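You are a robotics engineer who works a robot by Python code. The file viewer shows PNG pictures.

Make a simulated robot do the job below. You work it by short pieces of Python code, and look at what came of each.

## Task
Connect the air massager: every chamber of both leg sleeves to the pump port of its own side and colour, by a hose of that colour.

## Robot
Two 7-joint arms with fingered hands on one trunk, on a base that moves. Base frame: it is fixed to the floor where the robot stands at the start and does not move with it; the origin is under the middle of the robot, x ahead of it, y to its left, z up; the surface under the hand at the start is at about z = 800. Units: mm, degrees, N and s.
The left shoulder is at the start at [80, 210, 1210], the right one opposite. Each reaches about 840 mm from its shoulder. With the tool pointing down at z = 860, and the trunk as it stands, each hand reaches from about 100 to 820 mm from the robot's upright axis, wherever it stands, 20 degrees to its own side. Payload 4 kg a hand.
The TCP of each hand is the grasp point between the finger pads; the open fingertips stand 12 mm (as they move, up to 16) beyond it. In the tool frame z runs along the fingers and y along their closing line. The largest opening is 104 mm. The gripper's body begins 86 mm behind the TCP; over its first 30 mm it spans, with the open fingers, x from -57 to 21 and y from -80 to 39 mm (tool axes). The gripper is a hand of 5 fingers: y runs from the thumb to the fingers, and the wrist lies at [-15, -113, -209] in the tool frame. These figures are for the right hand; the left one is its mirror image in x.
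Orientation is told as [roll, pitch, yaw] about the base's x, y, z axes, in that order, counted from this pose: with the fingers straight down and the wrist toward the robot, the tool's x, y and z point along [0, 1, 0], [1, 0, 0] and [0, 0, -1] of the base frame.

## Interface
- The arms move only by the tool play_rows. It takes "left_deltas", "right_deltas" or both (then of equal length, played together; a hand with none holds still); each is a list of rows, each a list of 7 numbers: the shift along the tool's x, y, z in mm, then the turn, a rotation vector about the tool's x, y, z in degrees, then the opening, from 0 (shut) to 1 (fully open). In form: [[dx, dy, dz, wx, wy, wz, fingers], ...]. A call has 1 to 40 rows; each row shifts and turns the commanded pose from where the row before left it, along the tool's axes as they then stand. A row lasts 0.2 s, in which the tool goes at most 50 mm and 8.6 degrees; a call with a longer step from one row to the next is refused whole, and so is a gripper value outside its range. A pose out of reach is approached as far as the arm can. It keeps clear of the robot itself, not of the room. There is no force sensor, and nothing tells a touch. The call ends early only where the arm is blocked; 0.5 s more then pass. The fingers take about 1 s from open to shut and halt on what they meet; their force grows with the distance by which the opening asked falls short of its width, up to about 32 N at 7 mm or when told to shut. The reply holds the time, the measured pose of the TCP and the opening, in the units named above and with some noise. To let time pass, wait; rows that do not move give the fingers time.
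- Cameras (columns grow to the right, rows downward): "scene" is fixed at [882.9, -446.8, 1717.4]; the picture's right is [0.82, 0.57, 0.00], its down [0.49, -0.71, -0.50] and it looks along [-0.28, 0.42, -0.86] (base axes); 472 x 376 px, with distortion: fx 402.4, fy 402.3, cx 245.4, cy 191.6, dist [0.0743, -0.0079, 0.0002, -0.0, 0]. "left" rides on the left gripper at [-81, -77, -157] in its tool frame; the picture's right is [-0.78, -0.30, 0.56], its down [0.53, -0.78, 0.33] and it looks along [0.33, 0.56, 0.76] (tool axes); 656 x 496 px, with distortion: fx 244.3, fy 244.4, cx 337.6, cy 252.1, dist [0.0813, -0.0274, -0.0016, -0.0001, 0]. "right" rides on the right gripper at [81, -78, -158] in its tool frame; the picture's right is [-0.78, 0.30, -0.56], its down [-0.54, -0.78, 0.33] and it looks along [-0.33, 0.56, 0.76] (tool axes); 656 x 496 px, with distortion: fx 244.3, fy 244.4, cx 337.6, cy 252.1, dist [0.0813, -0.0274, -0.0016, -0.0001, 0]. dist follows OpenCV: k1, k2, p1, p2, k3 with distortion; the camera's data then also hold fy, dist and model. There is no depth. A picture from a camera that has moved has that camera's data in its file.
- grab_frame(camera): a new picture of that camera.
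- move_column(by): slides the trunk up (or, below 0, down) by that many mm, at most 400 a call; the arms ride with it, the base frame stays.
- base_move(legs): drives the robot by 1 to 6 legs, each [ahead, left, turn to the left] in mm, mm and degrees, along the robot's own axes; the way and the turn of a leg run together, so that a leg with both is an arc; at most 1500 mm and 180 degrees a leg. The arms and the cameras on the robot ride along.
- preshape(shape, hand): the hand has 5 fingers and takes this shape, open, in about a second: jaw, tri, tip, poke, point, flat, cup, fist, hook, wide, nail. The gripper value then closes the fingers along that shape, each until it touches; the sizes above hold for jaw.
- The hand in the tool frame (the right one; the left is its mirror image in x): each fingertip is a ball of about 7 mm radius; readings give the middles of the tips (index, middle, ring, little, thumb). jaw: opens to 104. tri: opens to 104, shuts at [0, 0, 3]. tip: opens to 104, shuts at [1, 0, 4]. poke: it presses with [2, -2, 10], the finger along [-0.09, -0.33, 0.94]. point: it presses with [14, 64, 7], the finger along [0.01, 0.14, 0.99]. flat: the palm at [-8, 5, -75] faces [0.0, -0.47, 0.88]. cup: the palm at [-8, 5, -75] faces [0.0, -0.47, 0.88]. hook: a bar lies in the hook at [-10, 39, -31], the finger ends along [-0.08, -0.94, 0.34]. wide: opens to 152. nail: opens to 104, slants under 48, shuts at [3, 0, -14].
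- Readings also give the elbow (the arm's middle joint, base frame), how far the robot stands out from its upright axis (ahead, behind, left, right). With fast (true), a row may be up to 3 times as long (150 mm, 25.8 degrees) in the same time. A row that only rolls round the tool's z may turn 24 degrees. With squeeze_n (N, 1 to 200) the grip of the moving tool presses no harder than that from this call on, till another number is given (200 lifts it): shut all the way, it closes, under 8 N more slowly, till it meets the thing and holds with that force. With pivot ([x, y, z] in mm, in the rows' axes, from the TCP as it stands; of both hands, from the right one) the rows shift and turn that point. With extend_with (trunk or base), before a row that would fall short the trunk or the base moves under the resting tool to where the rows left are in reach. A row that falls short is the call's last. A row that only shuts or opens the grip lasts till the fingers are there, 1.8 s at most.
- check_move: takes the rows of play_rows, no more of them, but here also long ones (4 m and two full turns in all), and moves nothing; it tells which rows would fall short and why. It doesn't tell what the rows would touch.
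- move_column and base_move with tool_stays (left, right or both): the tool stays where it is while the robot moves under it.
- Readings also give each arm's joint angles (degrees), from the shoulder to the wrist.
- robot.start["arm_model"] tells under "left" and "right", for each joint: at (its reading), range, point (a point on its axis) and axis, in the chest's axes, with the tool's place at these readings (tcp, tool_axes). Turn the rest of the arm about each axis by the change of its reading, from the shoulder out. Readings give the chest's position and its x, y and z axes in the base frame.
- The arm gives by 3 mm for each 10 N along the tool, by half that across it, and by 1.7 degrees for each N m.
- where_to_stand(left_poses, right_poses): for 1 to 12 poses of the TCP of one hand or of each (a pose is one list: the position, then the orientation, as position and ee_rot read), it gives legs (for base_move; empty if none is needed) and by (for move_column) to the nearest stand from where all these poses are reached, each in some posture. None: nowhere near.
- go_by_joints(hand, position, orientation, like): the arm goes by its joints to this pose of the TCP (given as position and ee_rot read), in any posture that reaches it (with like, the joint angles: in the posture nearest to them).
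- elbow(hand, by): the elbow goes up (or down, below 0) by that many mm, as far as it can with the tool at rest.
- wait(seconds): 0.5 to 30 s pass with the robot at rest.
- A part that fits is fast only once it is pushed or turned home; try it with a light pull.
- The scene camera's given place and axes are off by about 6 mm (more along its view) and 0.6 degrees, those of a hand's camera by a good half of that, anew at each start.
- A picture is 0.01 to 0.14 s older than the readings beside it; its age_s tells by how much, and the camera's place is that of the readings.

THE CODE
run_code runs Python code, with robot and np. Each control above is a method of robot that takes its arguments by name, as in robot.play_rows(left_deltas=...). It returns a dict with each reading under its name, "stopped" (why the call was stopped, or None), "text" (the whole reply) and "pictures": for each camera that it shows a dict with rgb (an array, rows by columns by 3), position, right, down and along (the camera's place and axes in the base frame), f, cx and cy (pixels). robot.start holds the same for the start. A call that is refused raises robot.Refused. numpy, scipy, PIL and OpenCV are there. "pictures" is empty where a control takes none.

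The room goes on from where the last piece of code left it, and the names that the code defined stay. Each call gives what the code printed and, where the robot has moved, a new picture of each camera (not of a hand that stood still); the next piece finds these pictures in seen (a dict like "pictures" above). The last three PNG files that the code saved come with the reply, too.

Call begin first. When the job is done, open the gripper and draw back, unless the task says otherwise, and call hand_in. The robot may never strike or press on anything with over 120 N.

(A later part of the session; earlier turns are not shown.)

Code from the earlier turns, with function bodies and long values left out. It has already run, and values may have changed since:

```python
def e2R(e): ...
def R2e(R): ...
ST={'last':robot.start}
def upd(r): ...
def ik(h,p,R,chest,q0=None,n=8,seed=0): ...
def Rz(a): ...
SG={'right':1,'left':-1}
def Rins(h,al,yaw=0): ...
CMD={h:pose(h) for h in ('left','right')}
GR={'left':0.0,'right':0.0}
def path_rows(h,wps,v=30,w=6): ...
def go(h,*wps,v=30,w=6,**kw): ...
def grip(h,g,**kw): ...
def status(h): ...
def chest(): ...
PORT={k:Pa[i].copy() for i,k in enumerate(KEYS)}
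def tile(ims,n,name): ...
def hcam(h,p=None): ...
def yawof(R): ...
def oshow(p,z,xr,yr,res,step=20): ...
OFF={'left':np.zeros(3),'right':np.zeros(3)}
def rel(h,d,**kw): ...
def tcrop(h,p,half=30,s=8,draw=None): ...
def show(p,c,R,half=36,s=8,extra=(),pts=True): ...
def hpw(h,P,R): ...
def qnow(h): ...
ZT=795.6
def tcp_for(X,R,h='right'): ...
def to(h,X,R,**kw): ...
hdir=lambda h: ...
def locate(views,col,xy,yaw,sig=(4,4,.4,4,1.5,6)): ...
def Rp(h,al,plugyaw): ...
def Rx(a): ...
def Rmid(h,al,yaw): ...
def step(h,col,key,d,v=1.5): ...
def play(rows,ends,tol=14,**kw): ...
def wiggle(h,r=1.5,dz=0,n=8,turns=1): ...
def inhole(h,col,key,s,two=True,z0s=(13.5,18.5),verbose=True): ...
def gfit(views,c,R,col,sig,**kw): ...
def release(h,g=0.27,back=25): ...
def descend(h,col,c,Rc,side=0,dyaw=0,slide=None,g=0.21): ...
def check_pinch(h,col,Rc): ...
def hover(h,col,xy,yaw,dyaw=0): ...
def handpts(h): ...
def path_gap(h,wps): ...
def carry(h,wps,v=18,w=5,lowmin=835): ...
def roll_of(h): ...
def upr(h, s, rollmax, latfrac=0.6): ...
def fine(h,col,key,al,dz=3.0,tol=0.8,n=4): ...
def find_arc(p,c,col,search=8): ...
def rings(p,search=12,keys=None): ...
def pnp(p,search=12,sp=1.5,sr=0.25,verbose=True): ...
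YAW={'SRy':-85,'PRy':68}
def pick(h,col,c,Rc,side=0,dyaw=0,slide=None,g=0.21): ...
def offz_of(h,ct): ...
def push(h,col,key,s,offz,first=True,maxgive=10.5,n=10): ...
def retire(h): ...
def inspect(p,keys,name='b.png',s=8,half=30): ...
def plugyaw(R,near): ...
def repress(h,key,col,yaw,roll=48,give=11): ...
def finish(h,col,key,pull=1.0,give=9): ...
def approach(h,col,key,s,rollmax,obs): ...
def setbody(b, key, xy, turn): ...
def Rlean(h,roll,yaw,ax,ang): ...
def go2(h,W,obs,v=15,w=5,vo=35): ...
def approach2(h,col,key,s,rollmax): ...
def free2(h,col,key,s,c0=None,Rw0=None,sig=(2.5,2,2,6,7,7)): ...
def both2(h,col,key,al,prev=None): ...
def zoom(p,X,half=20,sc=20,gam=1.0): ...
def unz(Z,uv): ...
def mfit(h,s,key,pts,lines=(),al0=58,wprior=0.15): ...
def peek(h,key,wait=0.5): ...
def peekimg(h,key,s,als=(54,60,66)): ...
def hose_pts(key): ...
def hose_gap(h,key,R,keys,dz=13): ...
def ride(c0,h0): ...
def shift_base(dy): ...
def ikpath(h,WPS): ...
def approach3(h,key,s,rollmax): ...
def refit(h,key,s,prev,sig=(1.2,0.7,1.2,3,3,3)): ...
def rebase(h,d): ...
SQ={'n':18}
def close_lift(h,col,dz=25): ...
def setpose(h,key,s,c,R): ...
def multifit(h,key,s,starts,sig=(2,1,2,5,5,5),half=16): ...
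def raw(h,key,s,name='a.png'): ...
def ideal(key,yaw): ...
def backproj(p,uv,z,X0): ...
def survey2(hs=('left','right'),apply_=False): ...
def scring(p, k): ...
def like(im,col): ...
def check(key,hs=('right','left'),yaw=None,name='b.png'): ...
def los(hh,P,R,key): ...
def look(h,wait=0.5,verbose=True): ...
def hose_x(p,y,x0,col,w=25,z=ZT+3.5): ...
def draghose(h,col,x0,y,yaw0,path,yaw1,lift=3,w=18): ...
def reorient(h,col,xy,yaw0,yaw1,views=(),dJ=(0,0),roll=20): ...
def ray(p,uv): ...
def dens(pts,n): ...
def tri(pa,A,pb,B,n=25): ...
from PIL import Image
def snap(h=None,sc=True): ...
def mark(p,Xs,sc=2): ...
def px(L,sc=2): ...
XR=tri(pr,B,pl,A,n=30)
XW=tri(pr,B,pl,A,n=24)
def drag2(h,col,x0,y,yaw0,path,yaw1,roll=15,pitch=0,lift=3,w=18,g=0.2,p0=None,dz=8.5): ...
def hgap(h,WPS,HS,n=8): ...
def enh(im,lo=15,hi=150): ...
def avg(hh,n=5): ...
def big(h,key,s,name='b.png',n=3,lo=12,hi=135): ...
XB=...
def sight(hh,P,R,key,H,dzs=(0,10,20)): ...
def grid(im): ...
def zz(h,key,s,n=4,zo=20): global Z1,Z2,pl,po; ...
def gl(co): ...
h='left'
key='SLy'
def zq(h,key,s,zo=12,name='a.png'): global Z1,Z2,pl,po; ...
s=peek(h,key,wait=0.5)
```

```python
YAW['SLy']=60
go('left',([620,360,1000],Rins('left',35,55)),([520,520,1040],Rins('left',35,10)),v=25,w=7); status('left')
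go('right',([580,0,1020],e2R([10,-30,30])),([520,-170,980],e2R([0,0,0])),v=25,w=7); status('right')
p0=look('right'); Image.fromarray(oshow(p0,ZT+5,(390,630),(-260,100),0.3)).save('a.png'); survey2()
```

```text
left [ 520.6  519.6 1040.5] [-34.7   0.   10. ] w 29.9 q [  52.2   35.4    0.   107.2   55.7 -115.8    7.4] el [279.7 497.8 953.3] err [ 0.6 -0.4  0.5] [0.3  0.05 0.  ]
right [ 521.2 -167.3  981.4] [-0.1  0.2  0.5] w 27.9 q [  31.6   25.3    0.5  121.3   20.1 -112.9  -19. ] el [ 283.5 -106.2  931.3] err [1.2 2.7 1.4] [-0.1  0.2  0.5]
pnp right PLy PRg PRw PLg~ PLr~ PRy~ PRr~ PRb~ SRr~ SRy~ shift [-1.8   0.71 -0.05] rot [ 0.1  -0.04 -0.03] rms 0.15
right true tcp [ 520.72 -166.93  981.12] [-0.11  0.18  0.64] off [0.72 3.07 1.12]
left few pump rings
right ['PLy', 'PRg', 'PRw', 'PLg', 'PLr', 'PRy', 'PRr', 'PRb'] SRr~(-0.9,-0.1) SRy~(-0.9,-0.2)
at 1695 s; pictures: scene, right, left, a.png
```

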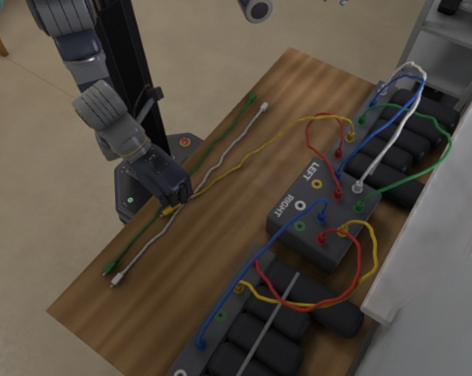

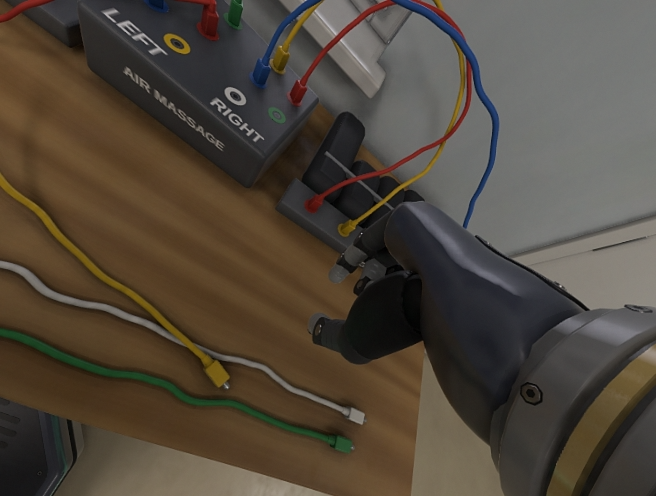

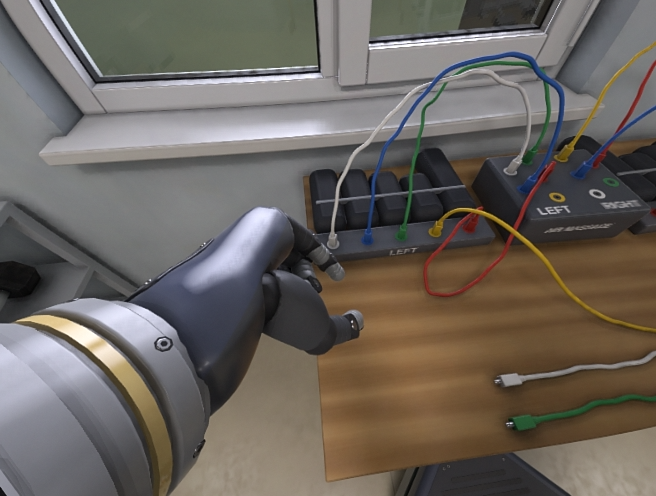

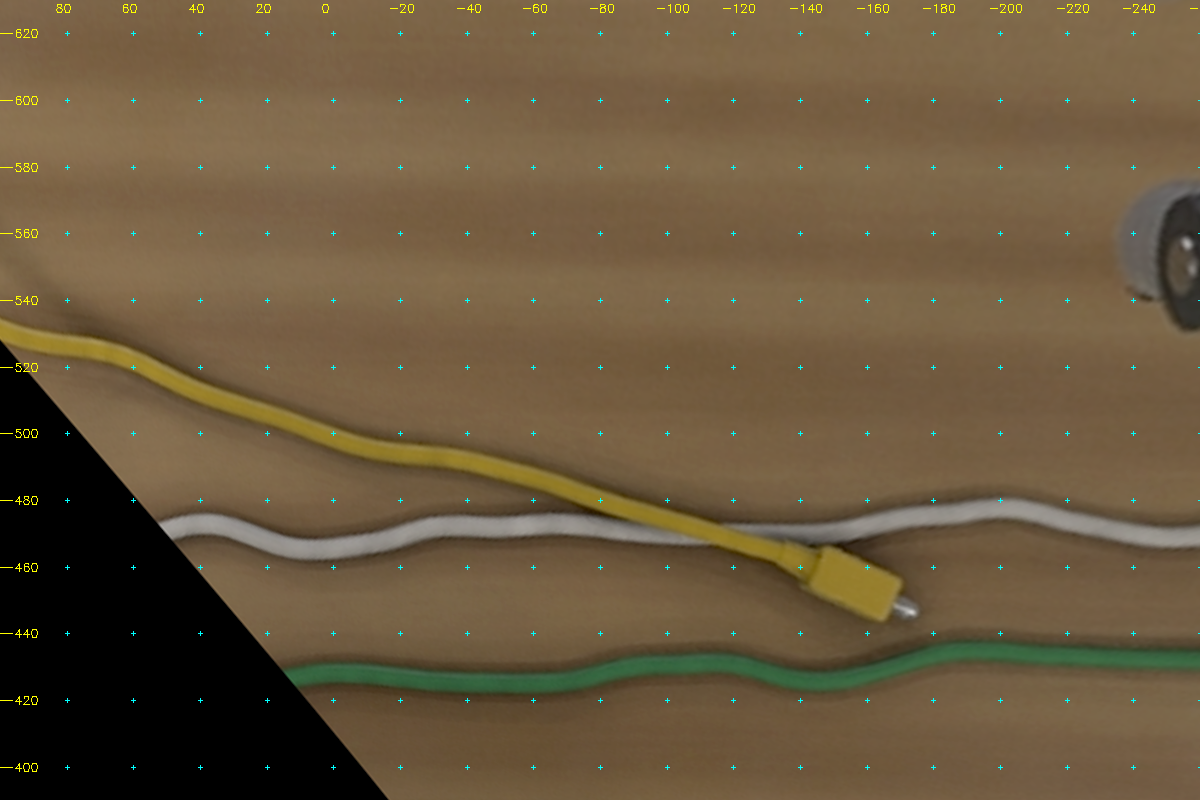

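```python
h='right'
print(ikpath(h,[([470,-240,905],e2R([12,0,0])),([470,-240,801],e2R([12,0,0]))]))
def drag3(h,col,x0,y,yaw0,path,yaw1,roll=12,pitch=0,lift=2,w=14,g=0.17,p0=None,dz=5.5):
    GR[h]=g; Rf=lambda yw:e2R([SG[h]*roll,pitch,yw])
    x=hose_x(p0,y,x0,col,w); print('hose at',x,y); assert abs(x-x0)<6
    R=Rf(yaw0); X=np.array([x,y,ZT+dz])
    assert to(h,X+[0,0,60],R,v=20); look(h,verbose=False); assert to(h,X+[0,0,15],R,v=8); to(h,X,R,v=5); upd(robot.wait(seconds=0.5)); a=tcrop(h,hcam(h),40,6)
    grip(h,0,squeeze_n=8); b=tcrop(h,hcam(h),40,6); W=[]
    for i,d in enumerate(path):
        Ri=Rf(yaw0+(yaw1-yaw0)*(i+1)/len(path)); W.append((tcp_for(X+np.r_[d,lift],Ri,h)-OFF[h],Ri))
    rel(h,[0,0,lift],v=4); go(h,*W,v=10); d_=tcrop(h,hcam(h),40,6)
    grip(h,0.25,squeeze_n=200); rel(h,[0,0,80],v=12); tile([a,b,d_],3,'b.png'); status(h)
drag3(h,'w',470,-245,0,[(40,0),(80,0)],0,p0=p0)
go('right',([520,-200,980],e2R([0,0,0])),v=20); p0=look('right'); Image.fromarray(oshow(p0,ZT+5,(390,630),(-400,100),0.4)).save('a.png')
```

```text
[470, -240, 905] [  70.   19.  -17.  109.   43. -105.  -30.] 0.0 9.8
[470, -240, 801] [ 50.   7.   7.  98.  35. -92. -47.] 0.0 23.3
True
hose at 469.32834839156925 -245
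right [ 546.7 -245.3  892.9] [11.7 -0.2  0.5] w 24.9 q [ 41.2  24.1   6.7  95.9  31.6 -98.6 -33.2] el [ 267.7 -117.7  926.8] err [ 0.88 -0.76  3.19] [-0.3 -0.2  0.5]
pnp right PLy PRg PRw PLr~ PRy~ PRr~ PRb~ SRr~ SRy~ shift [-1.15  0.32 -0.38] rot [ 0.01 -0.01 -0.06] rms 0.14
right true tcp [ 521.22 -197.95  980.79] [-0.14 -0.01  0.23] off [1.22 2.05 0.79]
at 1710 s; pictures: scene, right, b.png, a.png
```

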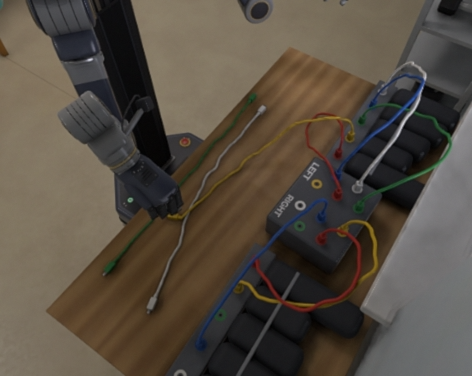

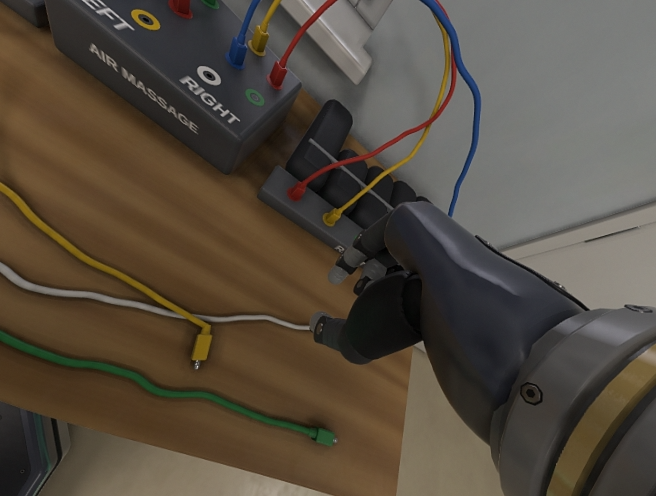

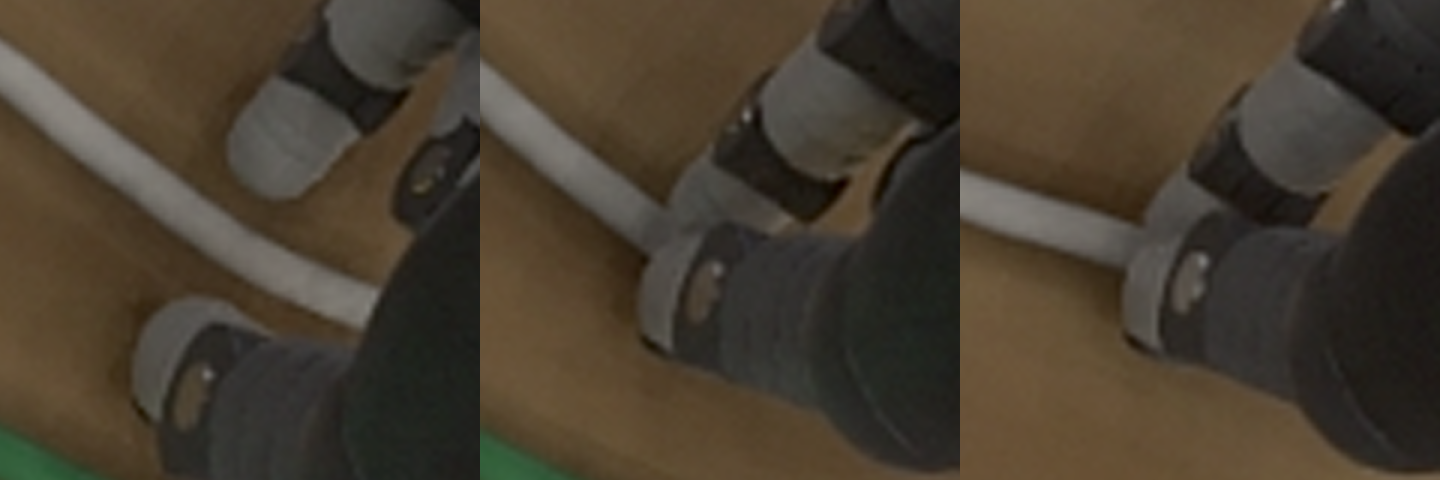

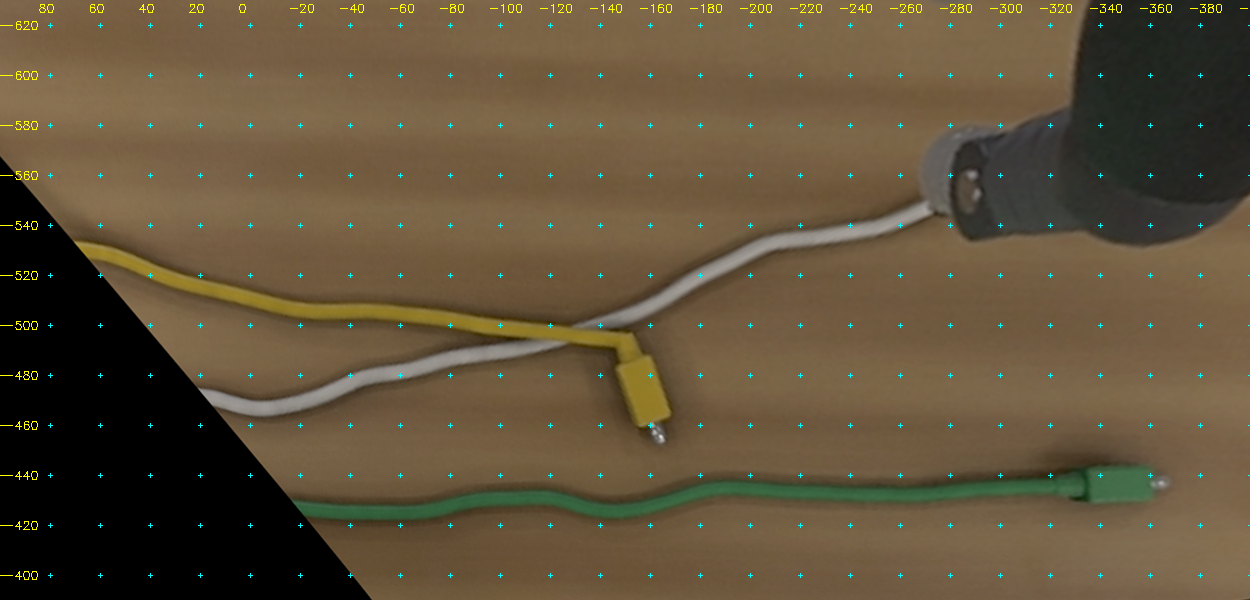

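```python
def relay(h,col,xy,yaw0,xy1,yaw1,views=(),roll=20,lift=30,via=None):
    Ra=Rins(h,roll,yaw0+90*SG[h]); GR[h]=0.21; Rb=Rins(h,roll,yaw1+90*SG[h])
    W=[(tcp_for([xy[0]+15,xy[1]+5*SG[h],878],Ra,h),Ra)]
    rows,end=path_rows(h,W+[(tcp_for([xy[0],xy[1],ZT+8.5],Ra,h),Ra),(tcp_for([xy1[0],xy1[1],ZT+30],Rb,h),Rb)],40,8); t=robot.check_move(**{h+'_deltas':rows[:40]})['text']; print(t[:120]); assert t.startswith('every')
    assert go(h,*W,v=25,w=7); p2=look(h,verbose=False)
    c,Rc=locate(list(views)+[p2],col,xy,yaw0,sig=(4,4,.4,4,1.5,8)); i0=show(p2,c,Rc,24,10)
    yw=yawof(Rc); yw=yaw0+(yw-yaw0+180)%360-180; Ra=Rins(h,roll,yw+90*SG[h]); a=Rz(yw)[:,0]; assert np.linalg.norm(c[:2]-xy)<7
    X=c+1.0*a; X[2]=ZT+7.5
    to(h,X+[0,0,25],Ra,v=20); look(h,verbose=False); to(h,X,Ra,v=6); upd(robot.wait(seconds=0.5)); i1=tcrop(h,hcam(h),40,6)
    grip(h,0,squeeze_n=10); rel(h,[0,0,lift],v=8)
    to(h,np.r_[xy1,ZT+7.5+lift],Rb,v=10,w=5); look(h,verbose=False); to(h,np.r_[xy1,ZT+8.5],Rb,v=5); upd(robot.wait(seconds=0.5)); i3=tcrop(h,hcam(h),40,6)
    grip(h,0.21,squeeze_n=200); rel(h,[0,0,60],v=10); tile([i0,i1,i3],3,'b.png')
relay('right','y',np.array([473.5,-157]),-162,(585,-205),-100,views=[p0],lift=35)
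go('right',([560,-230,970],e2R([0,0,0])),v=20); p0=look('right'); Image.fromarray(oshow(p0,ZT+5,(420,680),(-400,100),0.4)).save('a.png')
```

```text
every row is in reach
right fingertips at the last pose, as now bent (base frame): [[604.0, -208.0, 831.0], [578.0, -228
plug [ 473.12 -157.47  802.12] yaw -159.6 roll 1.8 pitch 0.4 (0.31, 0.0)
pnp right PRg PRw PRy~ PRr~ PRb~ SRr~ SRy~ SRg~ shift [ 0.44  0.81 -0.92] rot [ 0.12 -0.11 -0.09] rms 0.14
right true tcp [ 560.01 -228.16  972.51] [-0.22  0.18  0.49] off [0.01 1.84 2.51]
at 1731 s; pictures: scene, right, b.png, a.png
```

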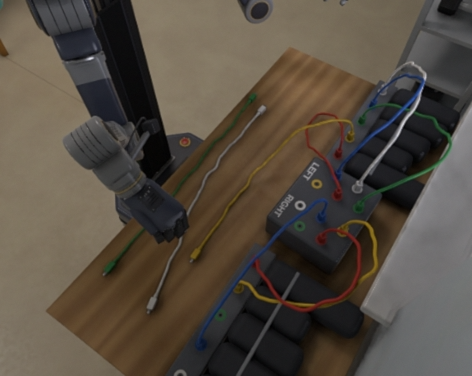

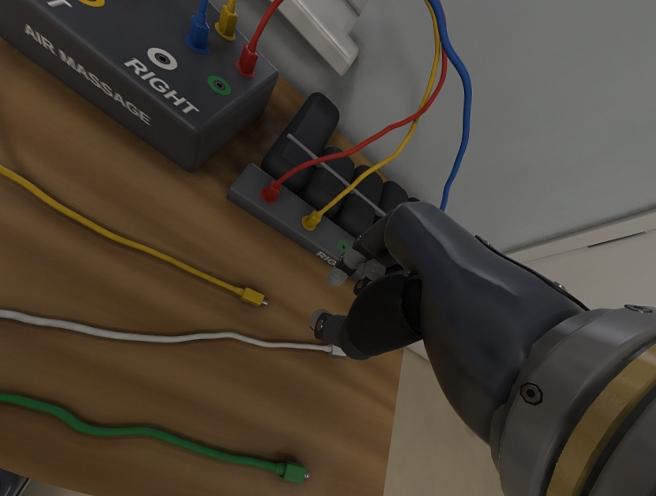

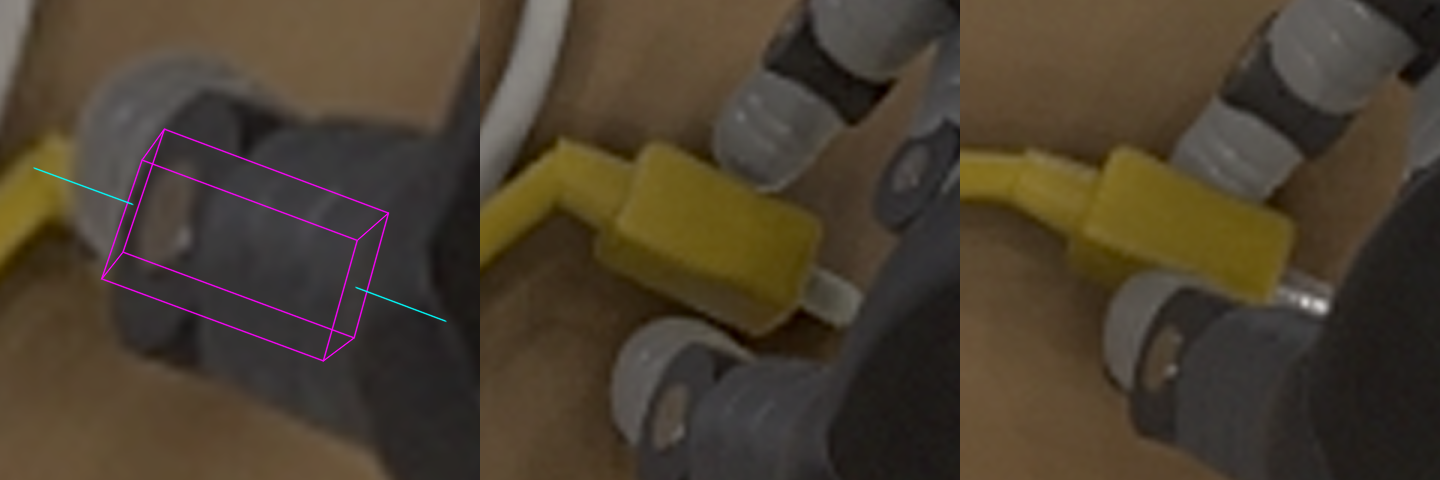

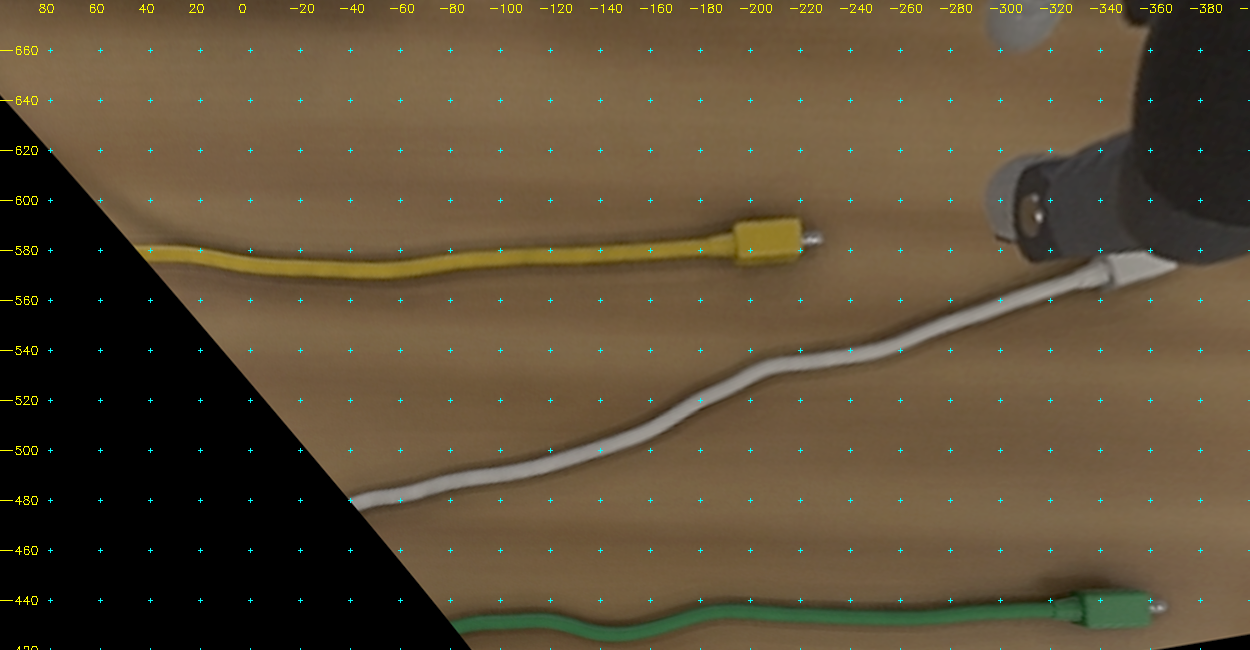

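```python
cB,RB_=hover('right','y',(583,-207),-88)
assert np.linalg.norm(cB[:2]-[583,-207])<5
Image.open('a.png').save('c.png')
SQ['n']=22
al=pick('right','y',cB,Rz(yawof(RB_))); status('right')
```

```text
pnp right SRr~ SRy~ shift [ 0.01  0.88 -1.86] rot [ 0.15 -0.19 -0.08] rms 0.03
right true tcp [ 584.28 -213.45  877.94] [-50.13   0.23   2.53] off [ 0.48  4.68 -1.51]
right [ 584.6 -217.1  881.1] [-50.1   0.1   2.3] w 19.9 q [ 16.9   4.2 -12.5 105.3 -36.8 -62.7 -21.1] el [188.5 -52.  911.3] err [0.8  1.03 1.65] [-0.1  0.1  0.3]
plug [ 582.67 -206.21  802.39] yaw -85.4 roll 1.4 pitch 0.8 (0.65, 0.0)
plug from pinch (along, across, up) [ 1.15 -2.29 -1.01] (0.44, 1.0) err [ 1.53 -1.02  3.85] [-0.41  0.17  0.03]
held [0.5  0.06 0.47] [42.44  0.56] (0.52, 0.0) [1.6, 11.2, 4.5] [-0.6, -9.4, 3.0]
right [ 582.  -202.7  833.3] [-50.3   0.2   4.7] w 7.1 q [ 15.8  -0.6 -12.7 100.1 -40.8 -54.4 -15.1] el [162.9 -45.7 909.4] err [ 0.43 -1.12  1.85] [-0.32  0.18  0.13]
at 1742 s; pictures: scene, right, c.png, a.png
```

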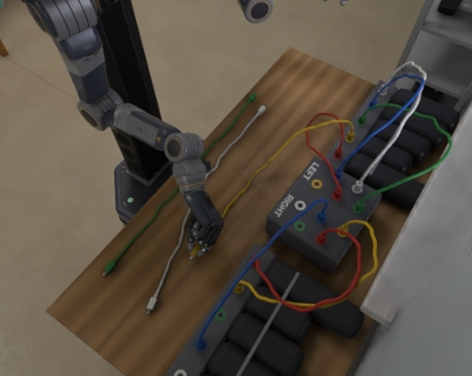

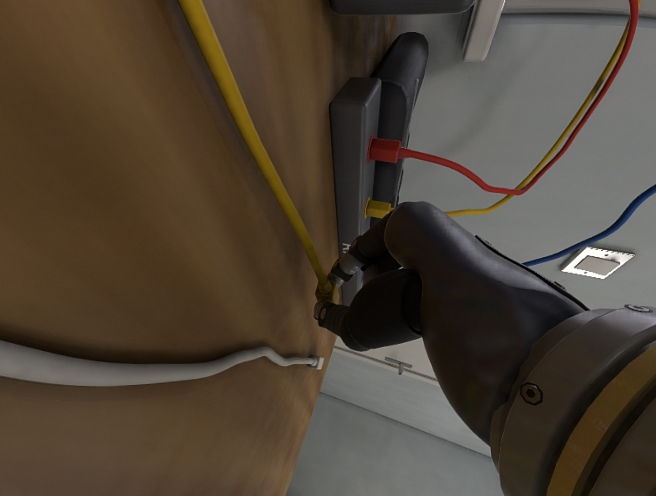

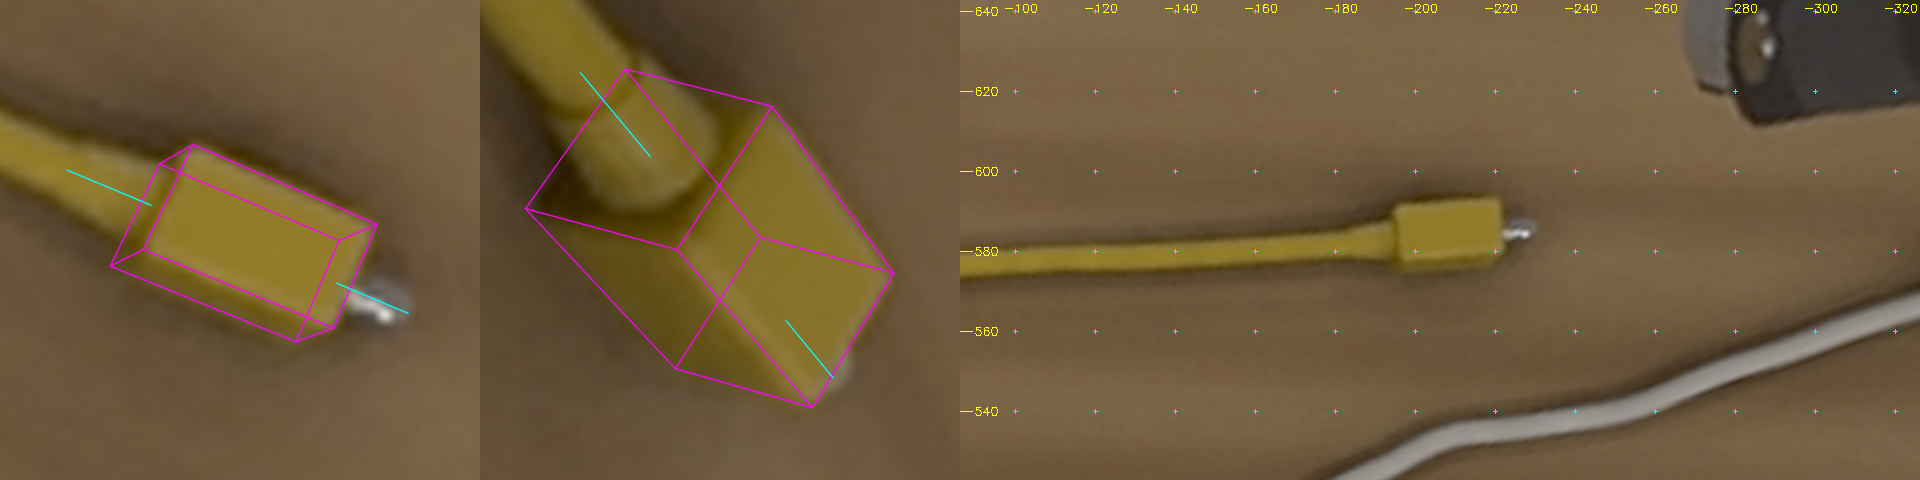

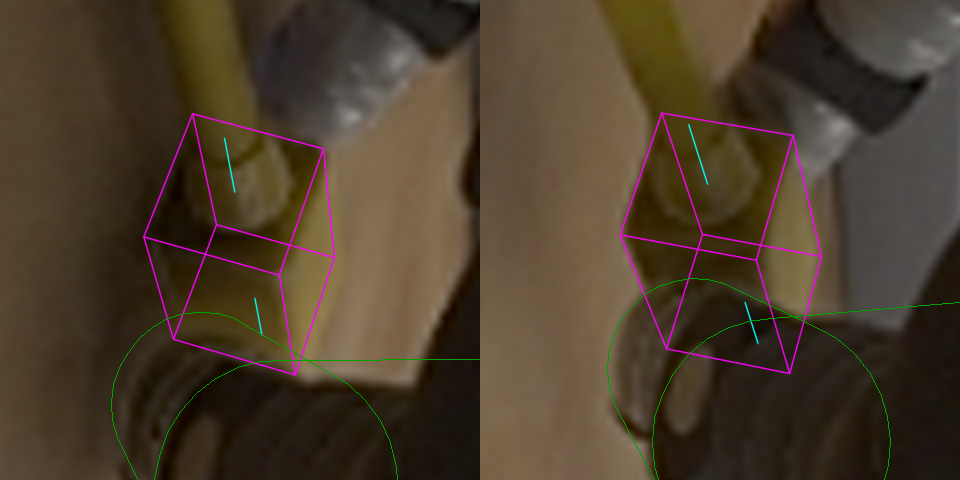

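```python
import inspect
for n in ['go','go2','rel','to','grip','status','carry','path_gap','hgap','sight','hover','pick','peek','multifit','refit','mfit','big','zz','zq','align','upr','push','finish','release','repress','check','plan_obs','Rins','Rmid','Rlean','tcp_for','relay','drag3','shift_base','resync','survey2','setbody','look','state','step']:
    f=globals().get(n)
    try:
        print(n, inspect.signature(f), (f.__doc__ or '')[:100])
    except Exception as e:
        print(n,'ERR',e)
print(PORT)
print(status('right'),status('left'))
```

```text
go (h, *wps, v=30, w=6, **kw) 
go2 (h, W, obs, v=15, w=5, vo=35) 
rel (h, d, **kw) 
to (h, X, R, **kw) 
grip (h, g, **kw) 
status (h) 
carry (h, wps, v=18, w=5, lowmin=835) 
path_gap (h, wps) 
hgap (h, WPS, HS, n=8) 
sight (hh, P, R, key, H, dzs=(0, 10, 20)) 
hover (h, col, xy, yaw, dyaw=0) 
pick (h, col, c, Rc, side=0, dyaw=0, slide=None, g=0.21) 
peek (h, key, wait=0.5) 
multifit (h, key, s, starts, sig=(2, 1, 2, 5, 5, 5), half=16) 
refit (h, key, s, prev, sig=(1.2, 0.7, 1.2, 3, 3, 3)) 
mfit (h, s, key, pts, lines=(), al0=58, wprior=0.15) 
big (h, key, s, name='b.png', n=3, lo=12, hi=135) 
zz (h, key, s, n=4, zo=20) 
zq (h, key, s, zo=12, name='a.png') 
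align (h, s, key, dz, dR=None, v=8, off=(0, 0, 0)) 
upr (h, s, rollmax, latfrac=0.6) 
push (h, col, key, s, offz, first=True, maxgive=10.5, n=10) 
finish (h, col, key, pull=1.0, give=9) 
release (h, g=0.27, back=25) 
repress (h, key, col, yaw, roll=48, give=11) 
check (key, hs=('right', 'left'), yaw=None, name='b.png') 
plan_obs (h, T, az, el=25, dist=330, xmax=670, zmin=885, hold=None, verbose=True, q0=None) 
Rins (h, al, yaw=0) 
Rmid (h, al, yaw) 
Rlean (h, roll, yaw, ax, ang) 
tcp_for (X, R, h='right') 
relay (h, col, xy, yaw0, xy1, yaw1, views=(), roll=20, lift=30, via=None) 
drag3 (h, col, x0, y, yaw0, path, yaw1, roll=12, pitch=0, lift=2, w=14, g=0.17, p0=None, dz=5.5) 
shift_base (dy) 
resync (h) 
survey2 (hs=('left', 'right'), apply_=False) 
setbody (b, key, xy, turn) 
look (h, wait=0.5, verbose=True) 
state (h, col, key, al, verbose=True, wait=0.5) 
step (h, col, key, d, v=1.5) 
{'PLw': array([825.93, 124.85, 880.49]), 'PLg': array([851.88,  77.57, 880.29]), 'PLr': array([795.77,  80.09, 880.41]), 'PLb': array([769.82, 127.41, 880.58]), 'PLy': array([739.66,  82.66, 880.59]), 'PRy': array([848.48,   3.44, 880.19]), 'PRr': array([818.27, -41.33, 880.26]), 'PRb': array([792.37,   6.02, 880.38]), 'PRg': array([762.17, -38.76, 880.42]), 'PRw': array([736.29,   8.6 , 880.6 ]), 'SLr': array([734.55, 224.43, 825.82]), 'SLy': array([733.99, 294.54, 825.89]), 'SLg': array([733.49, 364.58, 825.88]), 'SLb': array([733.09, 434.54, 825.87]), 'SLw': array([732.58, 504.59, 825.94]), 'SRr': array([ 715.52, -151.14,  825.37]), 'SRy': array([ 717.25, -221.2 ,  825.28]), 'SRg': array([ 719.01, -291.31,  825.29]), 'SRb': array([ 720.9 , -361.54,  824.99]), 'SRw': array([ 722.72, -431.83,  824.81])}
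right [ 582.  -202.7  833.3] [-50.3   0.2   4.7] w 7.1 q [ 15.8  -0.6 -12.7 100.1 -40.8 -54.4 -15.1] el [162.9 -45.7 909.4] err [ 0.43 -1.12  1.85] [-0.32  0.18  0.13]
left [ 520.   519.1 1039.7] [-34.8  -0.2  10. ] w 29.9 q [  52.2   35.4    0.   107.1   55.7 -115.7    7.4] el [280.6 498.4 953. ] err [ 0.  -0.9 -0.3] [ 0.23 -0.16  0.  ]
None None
at 1742 s; pictures: none, as the robot has not moved
```

```python
from PIL import Image
import dis
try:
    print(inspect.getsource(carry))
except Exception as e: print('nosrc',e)
fr={c:robot.grab_frame(camera=c)['pictures'][c] for c in ['scene','right','left']}
im=np.zeros((496,472+656*2,3),np.uint8)
im[:376,:472]=fr['scene']['rgb']; im[:,472:472+656]=fr['right']['rgb']; im[:,472+656:]=fr['left']['rgb']
Image.fromarray(im).save('a.png')
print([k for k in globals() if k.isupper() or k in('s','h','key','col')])
print(ST.keys() if isinstance(ST,dict) else ST)
```

```text
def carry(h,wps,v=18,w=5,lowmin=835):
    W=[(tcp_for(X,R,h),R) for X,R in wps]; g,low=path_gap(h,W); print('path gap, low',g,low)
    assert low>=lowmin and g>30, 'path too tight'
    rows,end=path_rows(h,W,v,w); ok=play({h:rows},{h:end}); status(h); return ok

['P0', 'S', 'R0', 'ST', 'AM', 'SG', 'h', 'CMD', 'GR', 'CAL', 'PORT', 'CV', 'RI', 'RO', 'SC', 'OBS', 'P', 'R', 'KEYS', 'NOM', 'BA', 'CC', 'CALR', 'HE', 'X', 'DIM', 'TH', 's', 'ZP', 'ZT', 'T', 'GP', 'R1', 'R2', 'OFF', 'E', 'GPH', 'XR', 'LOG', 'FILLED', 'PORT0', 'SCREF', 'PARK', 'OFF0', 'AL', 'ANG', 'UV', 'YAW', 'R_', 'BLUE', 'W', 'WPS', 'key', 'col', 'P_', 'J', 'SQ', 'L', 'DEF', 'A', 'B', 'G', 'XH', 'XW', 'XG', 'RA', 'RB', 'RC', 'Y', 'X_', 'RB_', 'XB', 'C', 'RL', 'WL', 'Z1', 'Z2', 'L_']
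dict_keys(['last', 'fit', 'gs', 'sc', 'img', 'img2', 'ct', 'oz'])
at 1742 s; pictures: a.png
```

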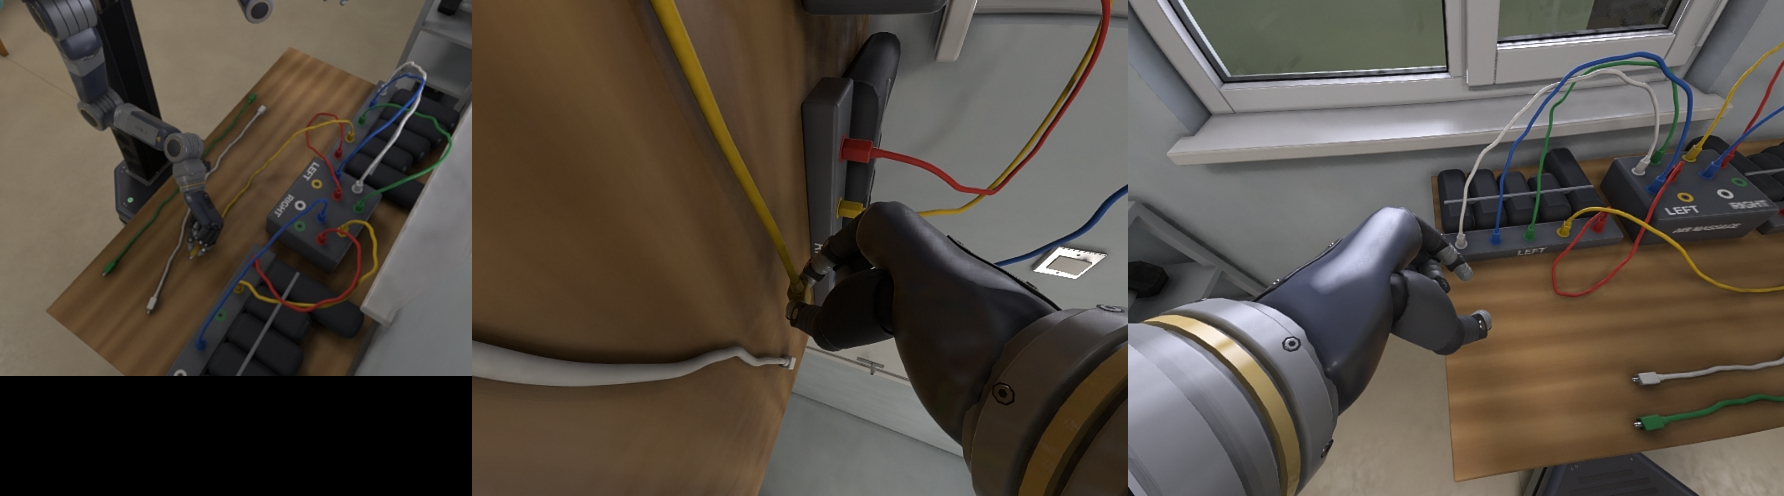

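```python
h='right'; key='PLy'; col='y'; yaw=-66
Rn=CMD[h][1]
WPS=[([590,-185,900],Rn),([630,-150,1010],Rmid(h,42,yaw)),([700,20,1060],Rlean(h,30,yaw,[1,0,0],-40)),([742,80,1000],Rins(h,32,yaw)),(PORT[key]+[-2,0,45],Rins(h,40,yaw))]
print(ikpath(h,WPS)); print(hgap(h,WPS,[XB,XR,XW]))
for X,R in WPS: print(X,R2e(R).round(),np.linalg.norm(np.array(X)-PORT['SLy']-[0,0,25]).round())
print(path_gap(h,[(tcp_for(X,R,h),R) for X,R in WPS]))
for yw in (-45,-55,-66,-80):
  for rl in (35,45,55):
    R=Rins(h,rl,yw); P=tcp_for(PORT[key]+[0,0,13],R,h); Y,r=hpw(h,P,R)
    print(yw,rl,hose_gap(h,key,R,['PRb','PLr','PLb','PRr']),[round(float((np.linalg.norm(Y[:,None]-dens(H,80)[None],axis=2)-r[:,None]).min()-3)) for H in (XB,XR)], ik(h,P,R,chest(),q0=qnow(h),n=1)[0].round())
```

```text
[590, -185, 900] [-21.   6.  20. 108. -40. -67. -23.] 0.0 39.2
[630, -150, 1010] [ -36.   -3.   24.  100. -108.  -51.   78.] 0.0 47.4
[700, 20, 1060] [-54.  47.  34.  82. -91. -78.  62.] 0.0 37.2
[742, 80, 1000] [-57.  60.  56.  79. -71. -69.  72.] 0.0 45.8
[737.66  82.66 925.59] [-57.  41.  50.  81. -58. -62.  87.] 0.0 49.8
True
[[158. 248. 298.]
 [127. 197. 266.]
 [ 80. 161. 178.]
 [ 67.  85.  99.]
 [ 66.  28.  86.]]
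[590, -185, 900] [-50.   0.   5.] 503.0
[630, -150, 1010] [-48. -66.  -0.] 483.0
[700, 20, 1060] [ 11. -36. -60.] 347.0
[742, 80, 1000] [ 32.   0. -66.] 261.0
[737.66  82.66 925.59] [ 40.   0. -66.] 225.0
(302, 852)
-45 35 {'PRb': 53.7, 'PLr': 35.1, 'PLb': 42.3, 'PRr': 102.6} [48, 29] [-18.  28.   1.  83. -21. -66.  74.]
-45 45 {'PRb': 56.8, 'PLr': 35.6, 'PLb': 42.9, 'PRr': 102.8} [53, 29] [-12.  22.  -5.  86. -17. -55.  80.]
-45 55 {'PRb': 57.3, 'PLr': 36.1, 'PLb': 43.4, 'PRr': 104.2} [57, 30] [ -9.  16.  -5.  87. -15. -43.  85.]
-55 35 {'PRb': 62.1, 'PLr': 37.4, 'PLb': 39.2, 'PRr': 110.2} [57, 26] [-29.  30.  11.  81. -34. -69.  84.]
-55 45 {'PRb': 65.1, 'PLr': 37.9, 'PLb': 39.8, 'PRr': 112.7} [64, 26] [-22.  23.   3.  85. -31. -60.  94.]
-55 55 {'PRb': 65.9, 'PLr': 38.4, 'PLb': 40.4, 'PRr': 112.9} [65, 27] [-25.  17.   7.  86. -33. -47. 102.]
-66 35 {'PRb': 67.5, 'PLr': 40.0, 'PLb': 35.8, 'PRr': 119.5} [67, 23] [-43.  36.  28.  76. -50. -71.  93.]
-66 45 {'PRb': 67.6, 'PLr': 40.6, 'PLb': 36.4, 'PRr': 121.1} [67, 23] [-48.  29.  33.  80. -51. -61. 101.]
-66 55 {'PRb': 67.7, 'PLr': 41.1, 'PLb': 37.0, 'PRr': 121.2} [68, 24] [-48.  23.  30.  82. -52. -52. 113.]
-80 35 {'PRb': 68.8, 'PLr': 43.5, 'PLb': 31.8, 'PRr': 122.1} [69, 19] [-45.  42.  29.  66. -62. -78. 109.]
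-80 45 {'PRb': 69.1, 'PLr': 44.0, 'PLb': 32.3, 'PRr': 122.4} [69, 19] [-49.  36.  31.  71. -64. -70. 118.]
-80 55 {'PRb': 69.3, 'PLr': 44.6, 'PLb': 32.8, 'PRr': 122.6} [69, 20] [-43.  28.  18.  73. -63. -67. 132.]
at 1742 s; pictures: none, as the robot has not moved
```

```python
yaw=-60
WPS=[([590,-180,900],Rn),([630,-130,1010],Rmid(h,42,yaw)),([700,20,1060],Rlean(h,30,yaw,[1,0,0],-40)),([742,80,1010],Rins(h,32,yaw))]
print(ikpath(h,WPS))
ok=carry(h,WPS,v=18,w=5,lowmin=815); print(ok)
snap()
```

```text
[590, -180, 900] [-21.   6.  19. 108. -41. -68. -22.] 0.0 39.3
[630, -130, 1010] [ -27.   -2.   11.  102. -100.  -52.   65.] 0.0 44.5
[700, 20, 1060] [-51.  46.  29.  85. -83. -79.  54.] 0.0 36.1
[742, 80, 1010] [-56.  60.  56.  83. -65. -69.  62.] 0.0 46.1
True
path gap, low 310 852
right [ 738.6   80.5 1018.5] [ 31.8  -0.4 -59.8] w 10.3 q [-21.8  45.1  -1.8  84.  -32.5 -92.9  81.7] el [371.2  26.4 983.1] err [-0.51  0.2   1.72] [-0.45 -0.03  0.2 ]
True
at 1751 s; pictures: scene, right, a.png, b.png, c.png
```

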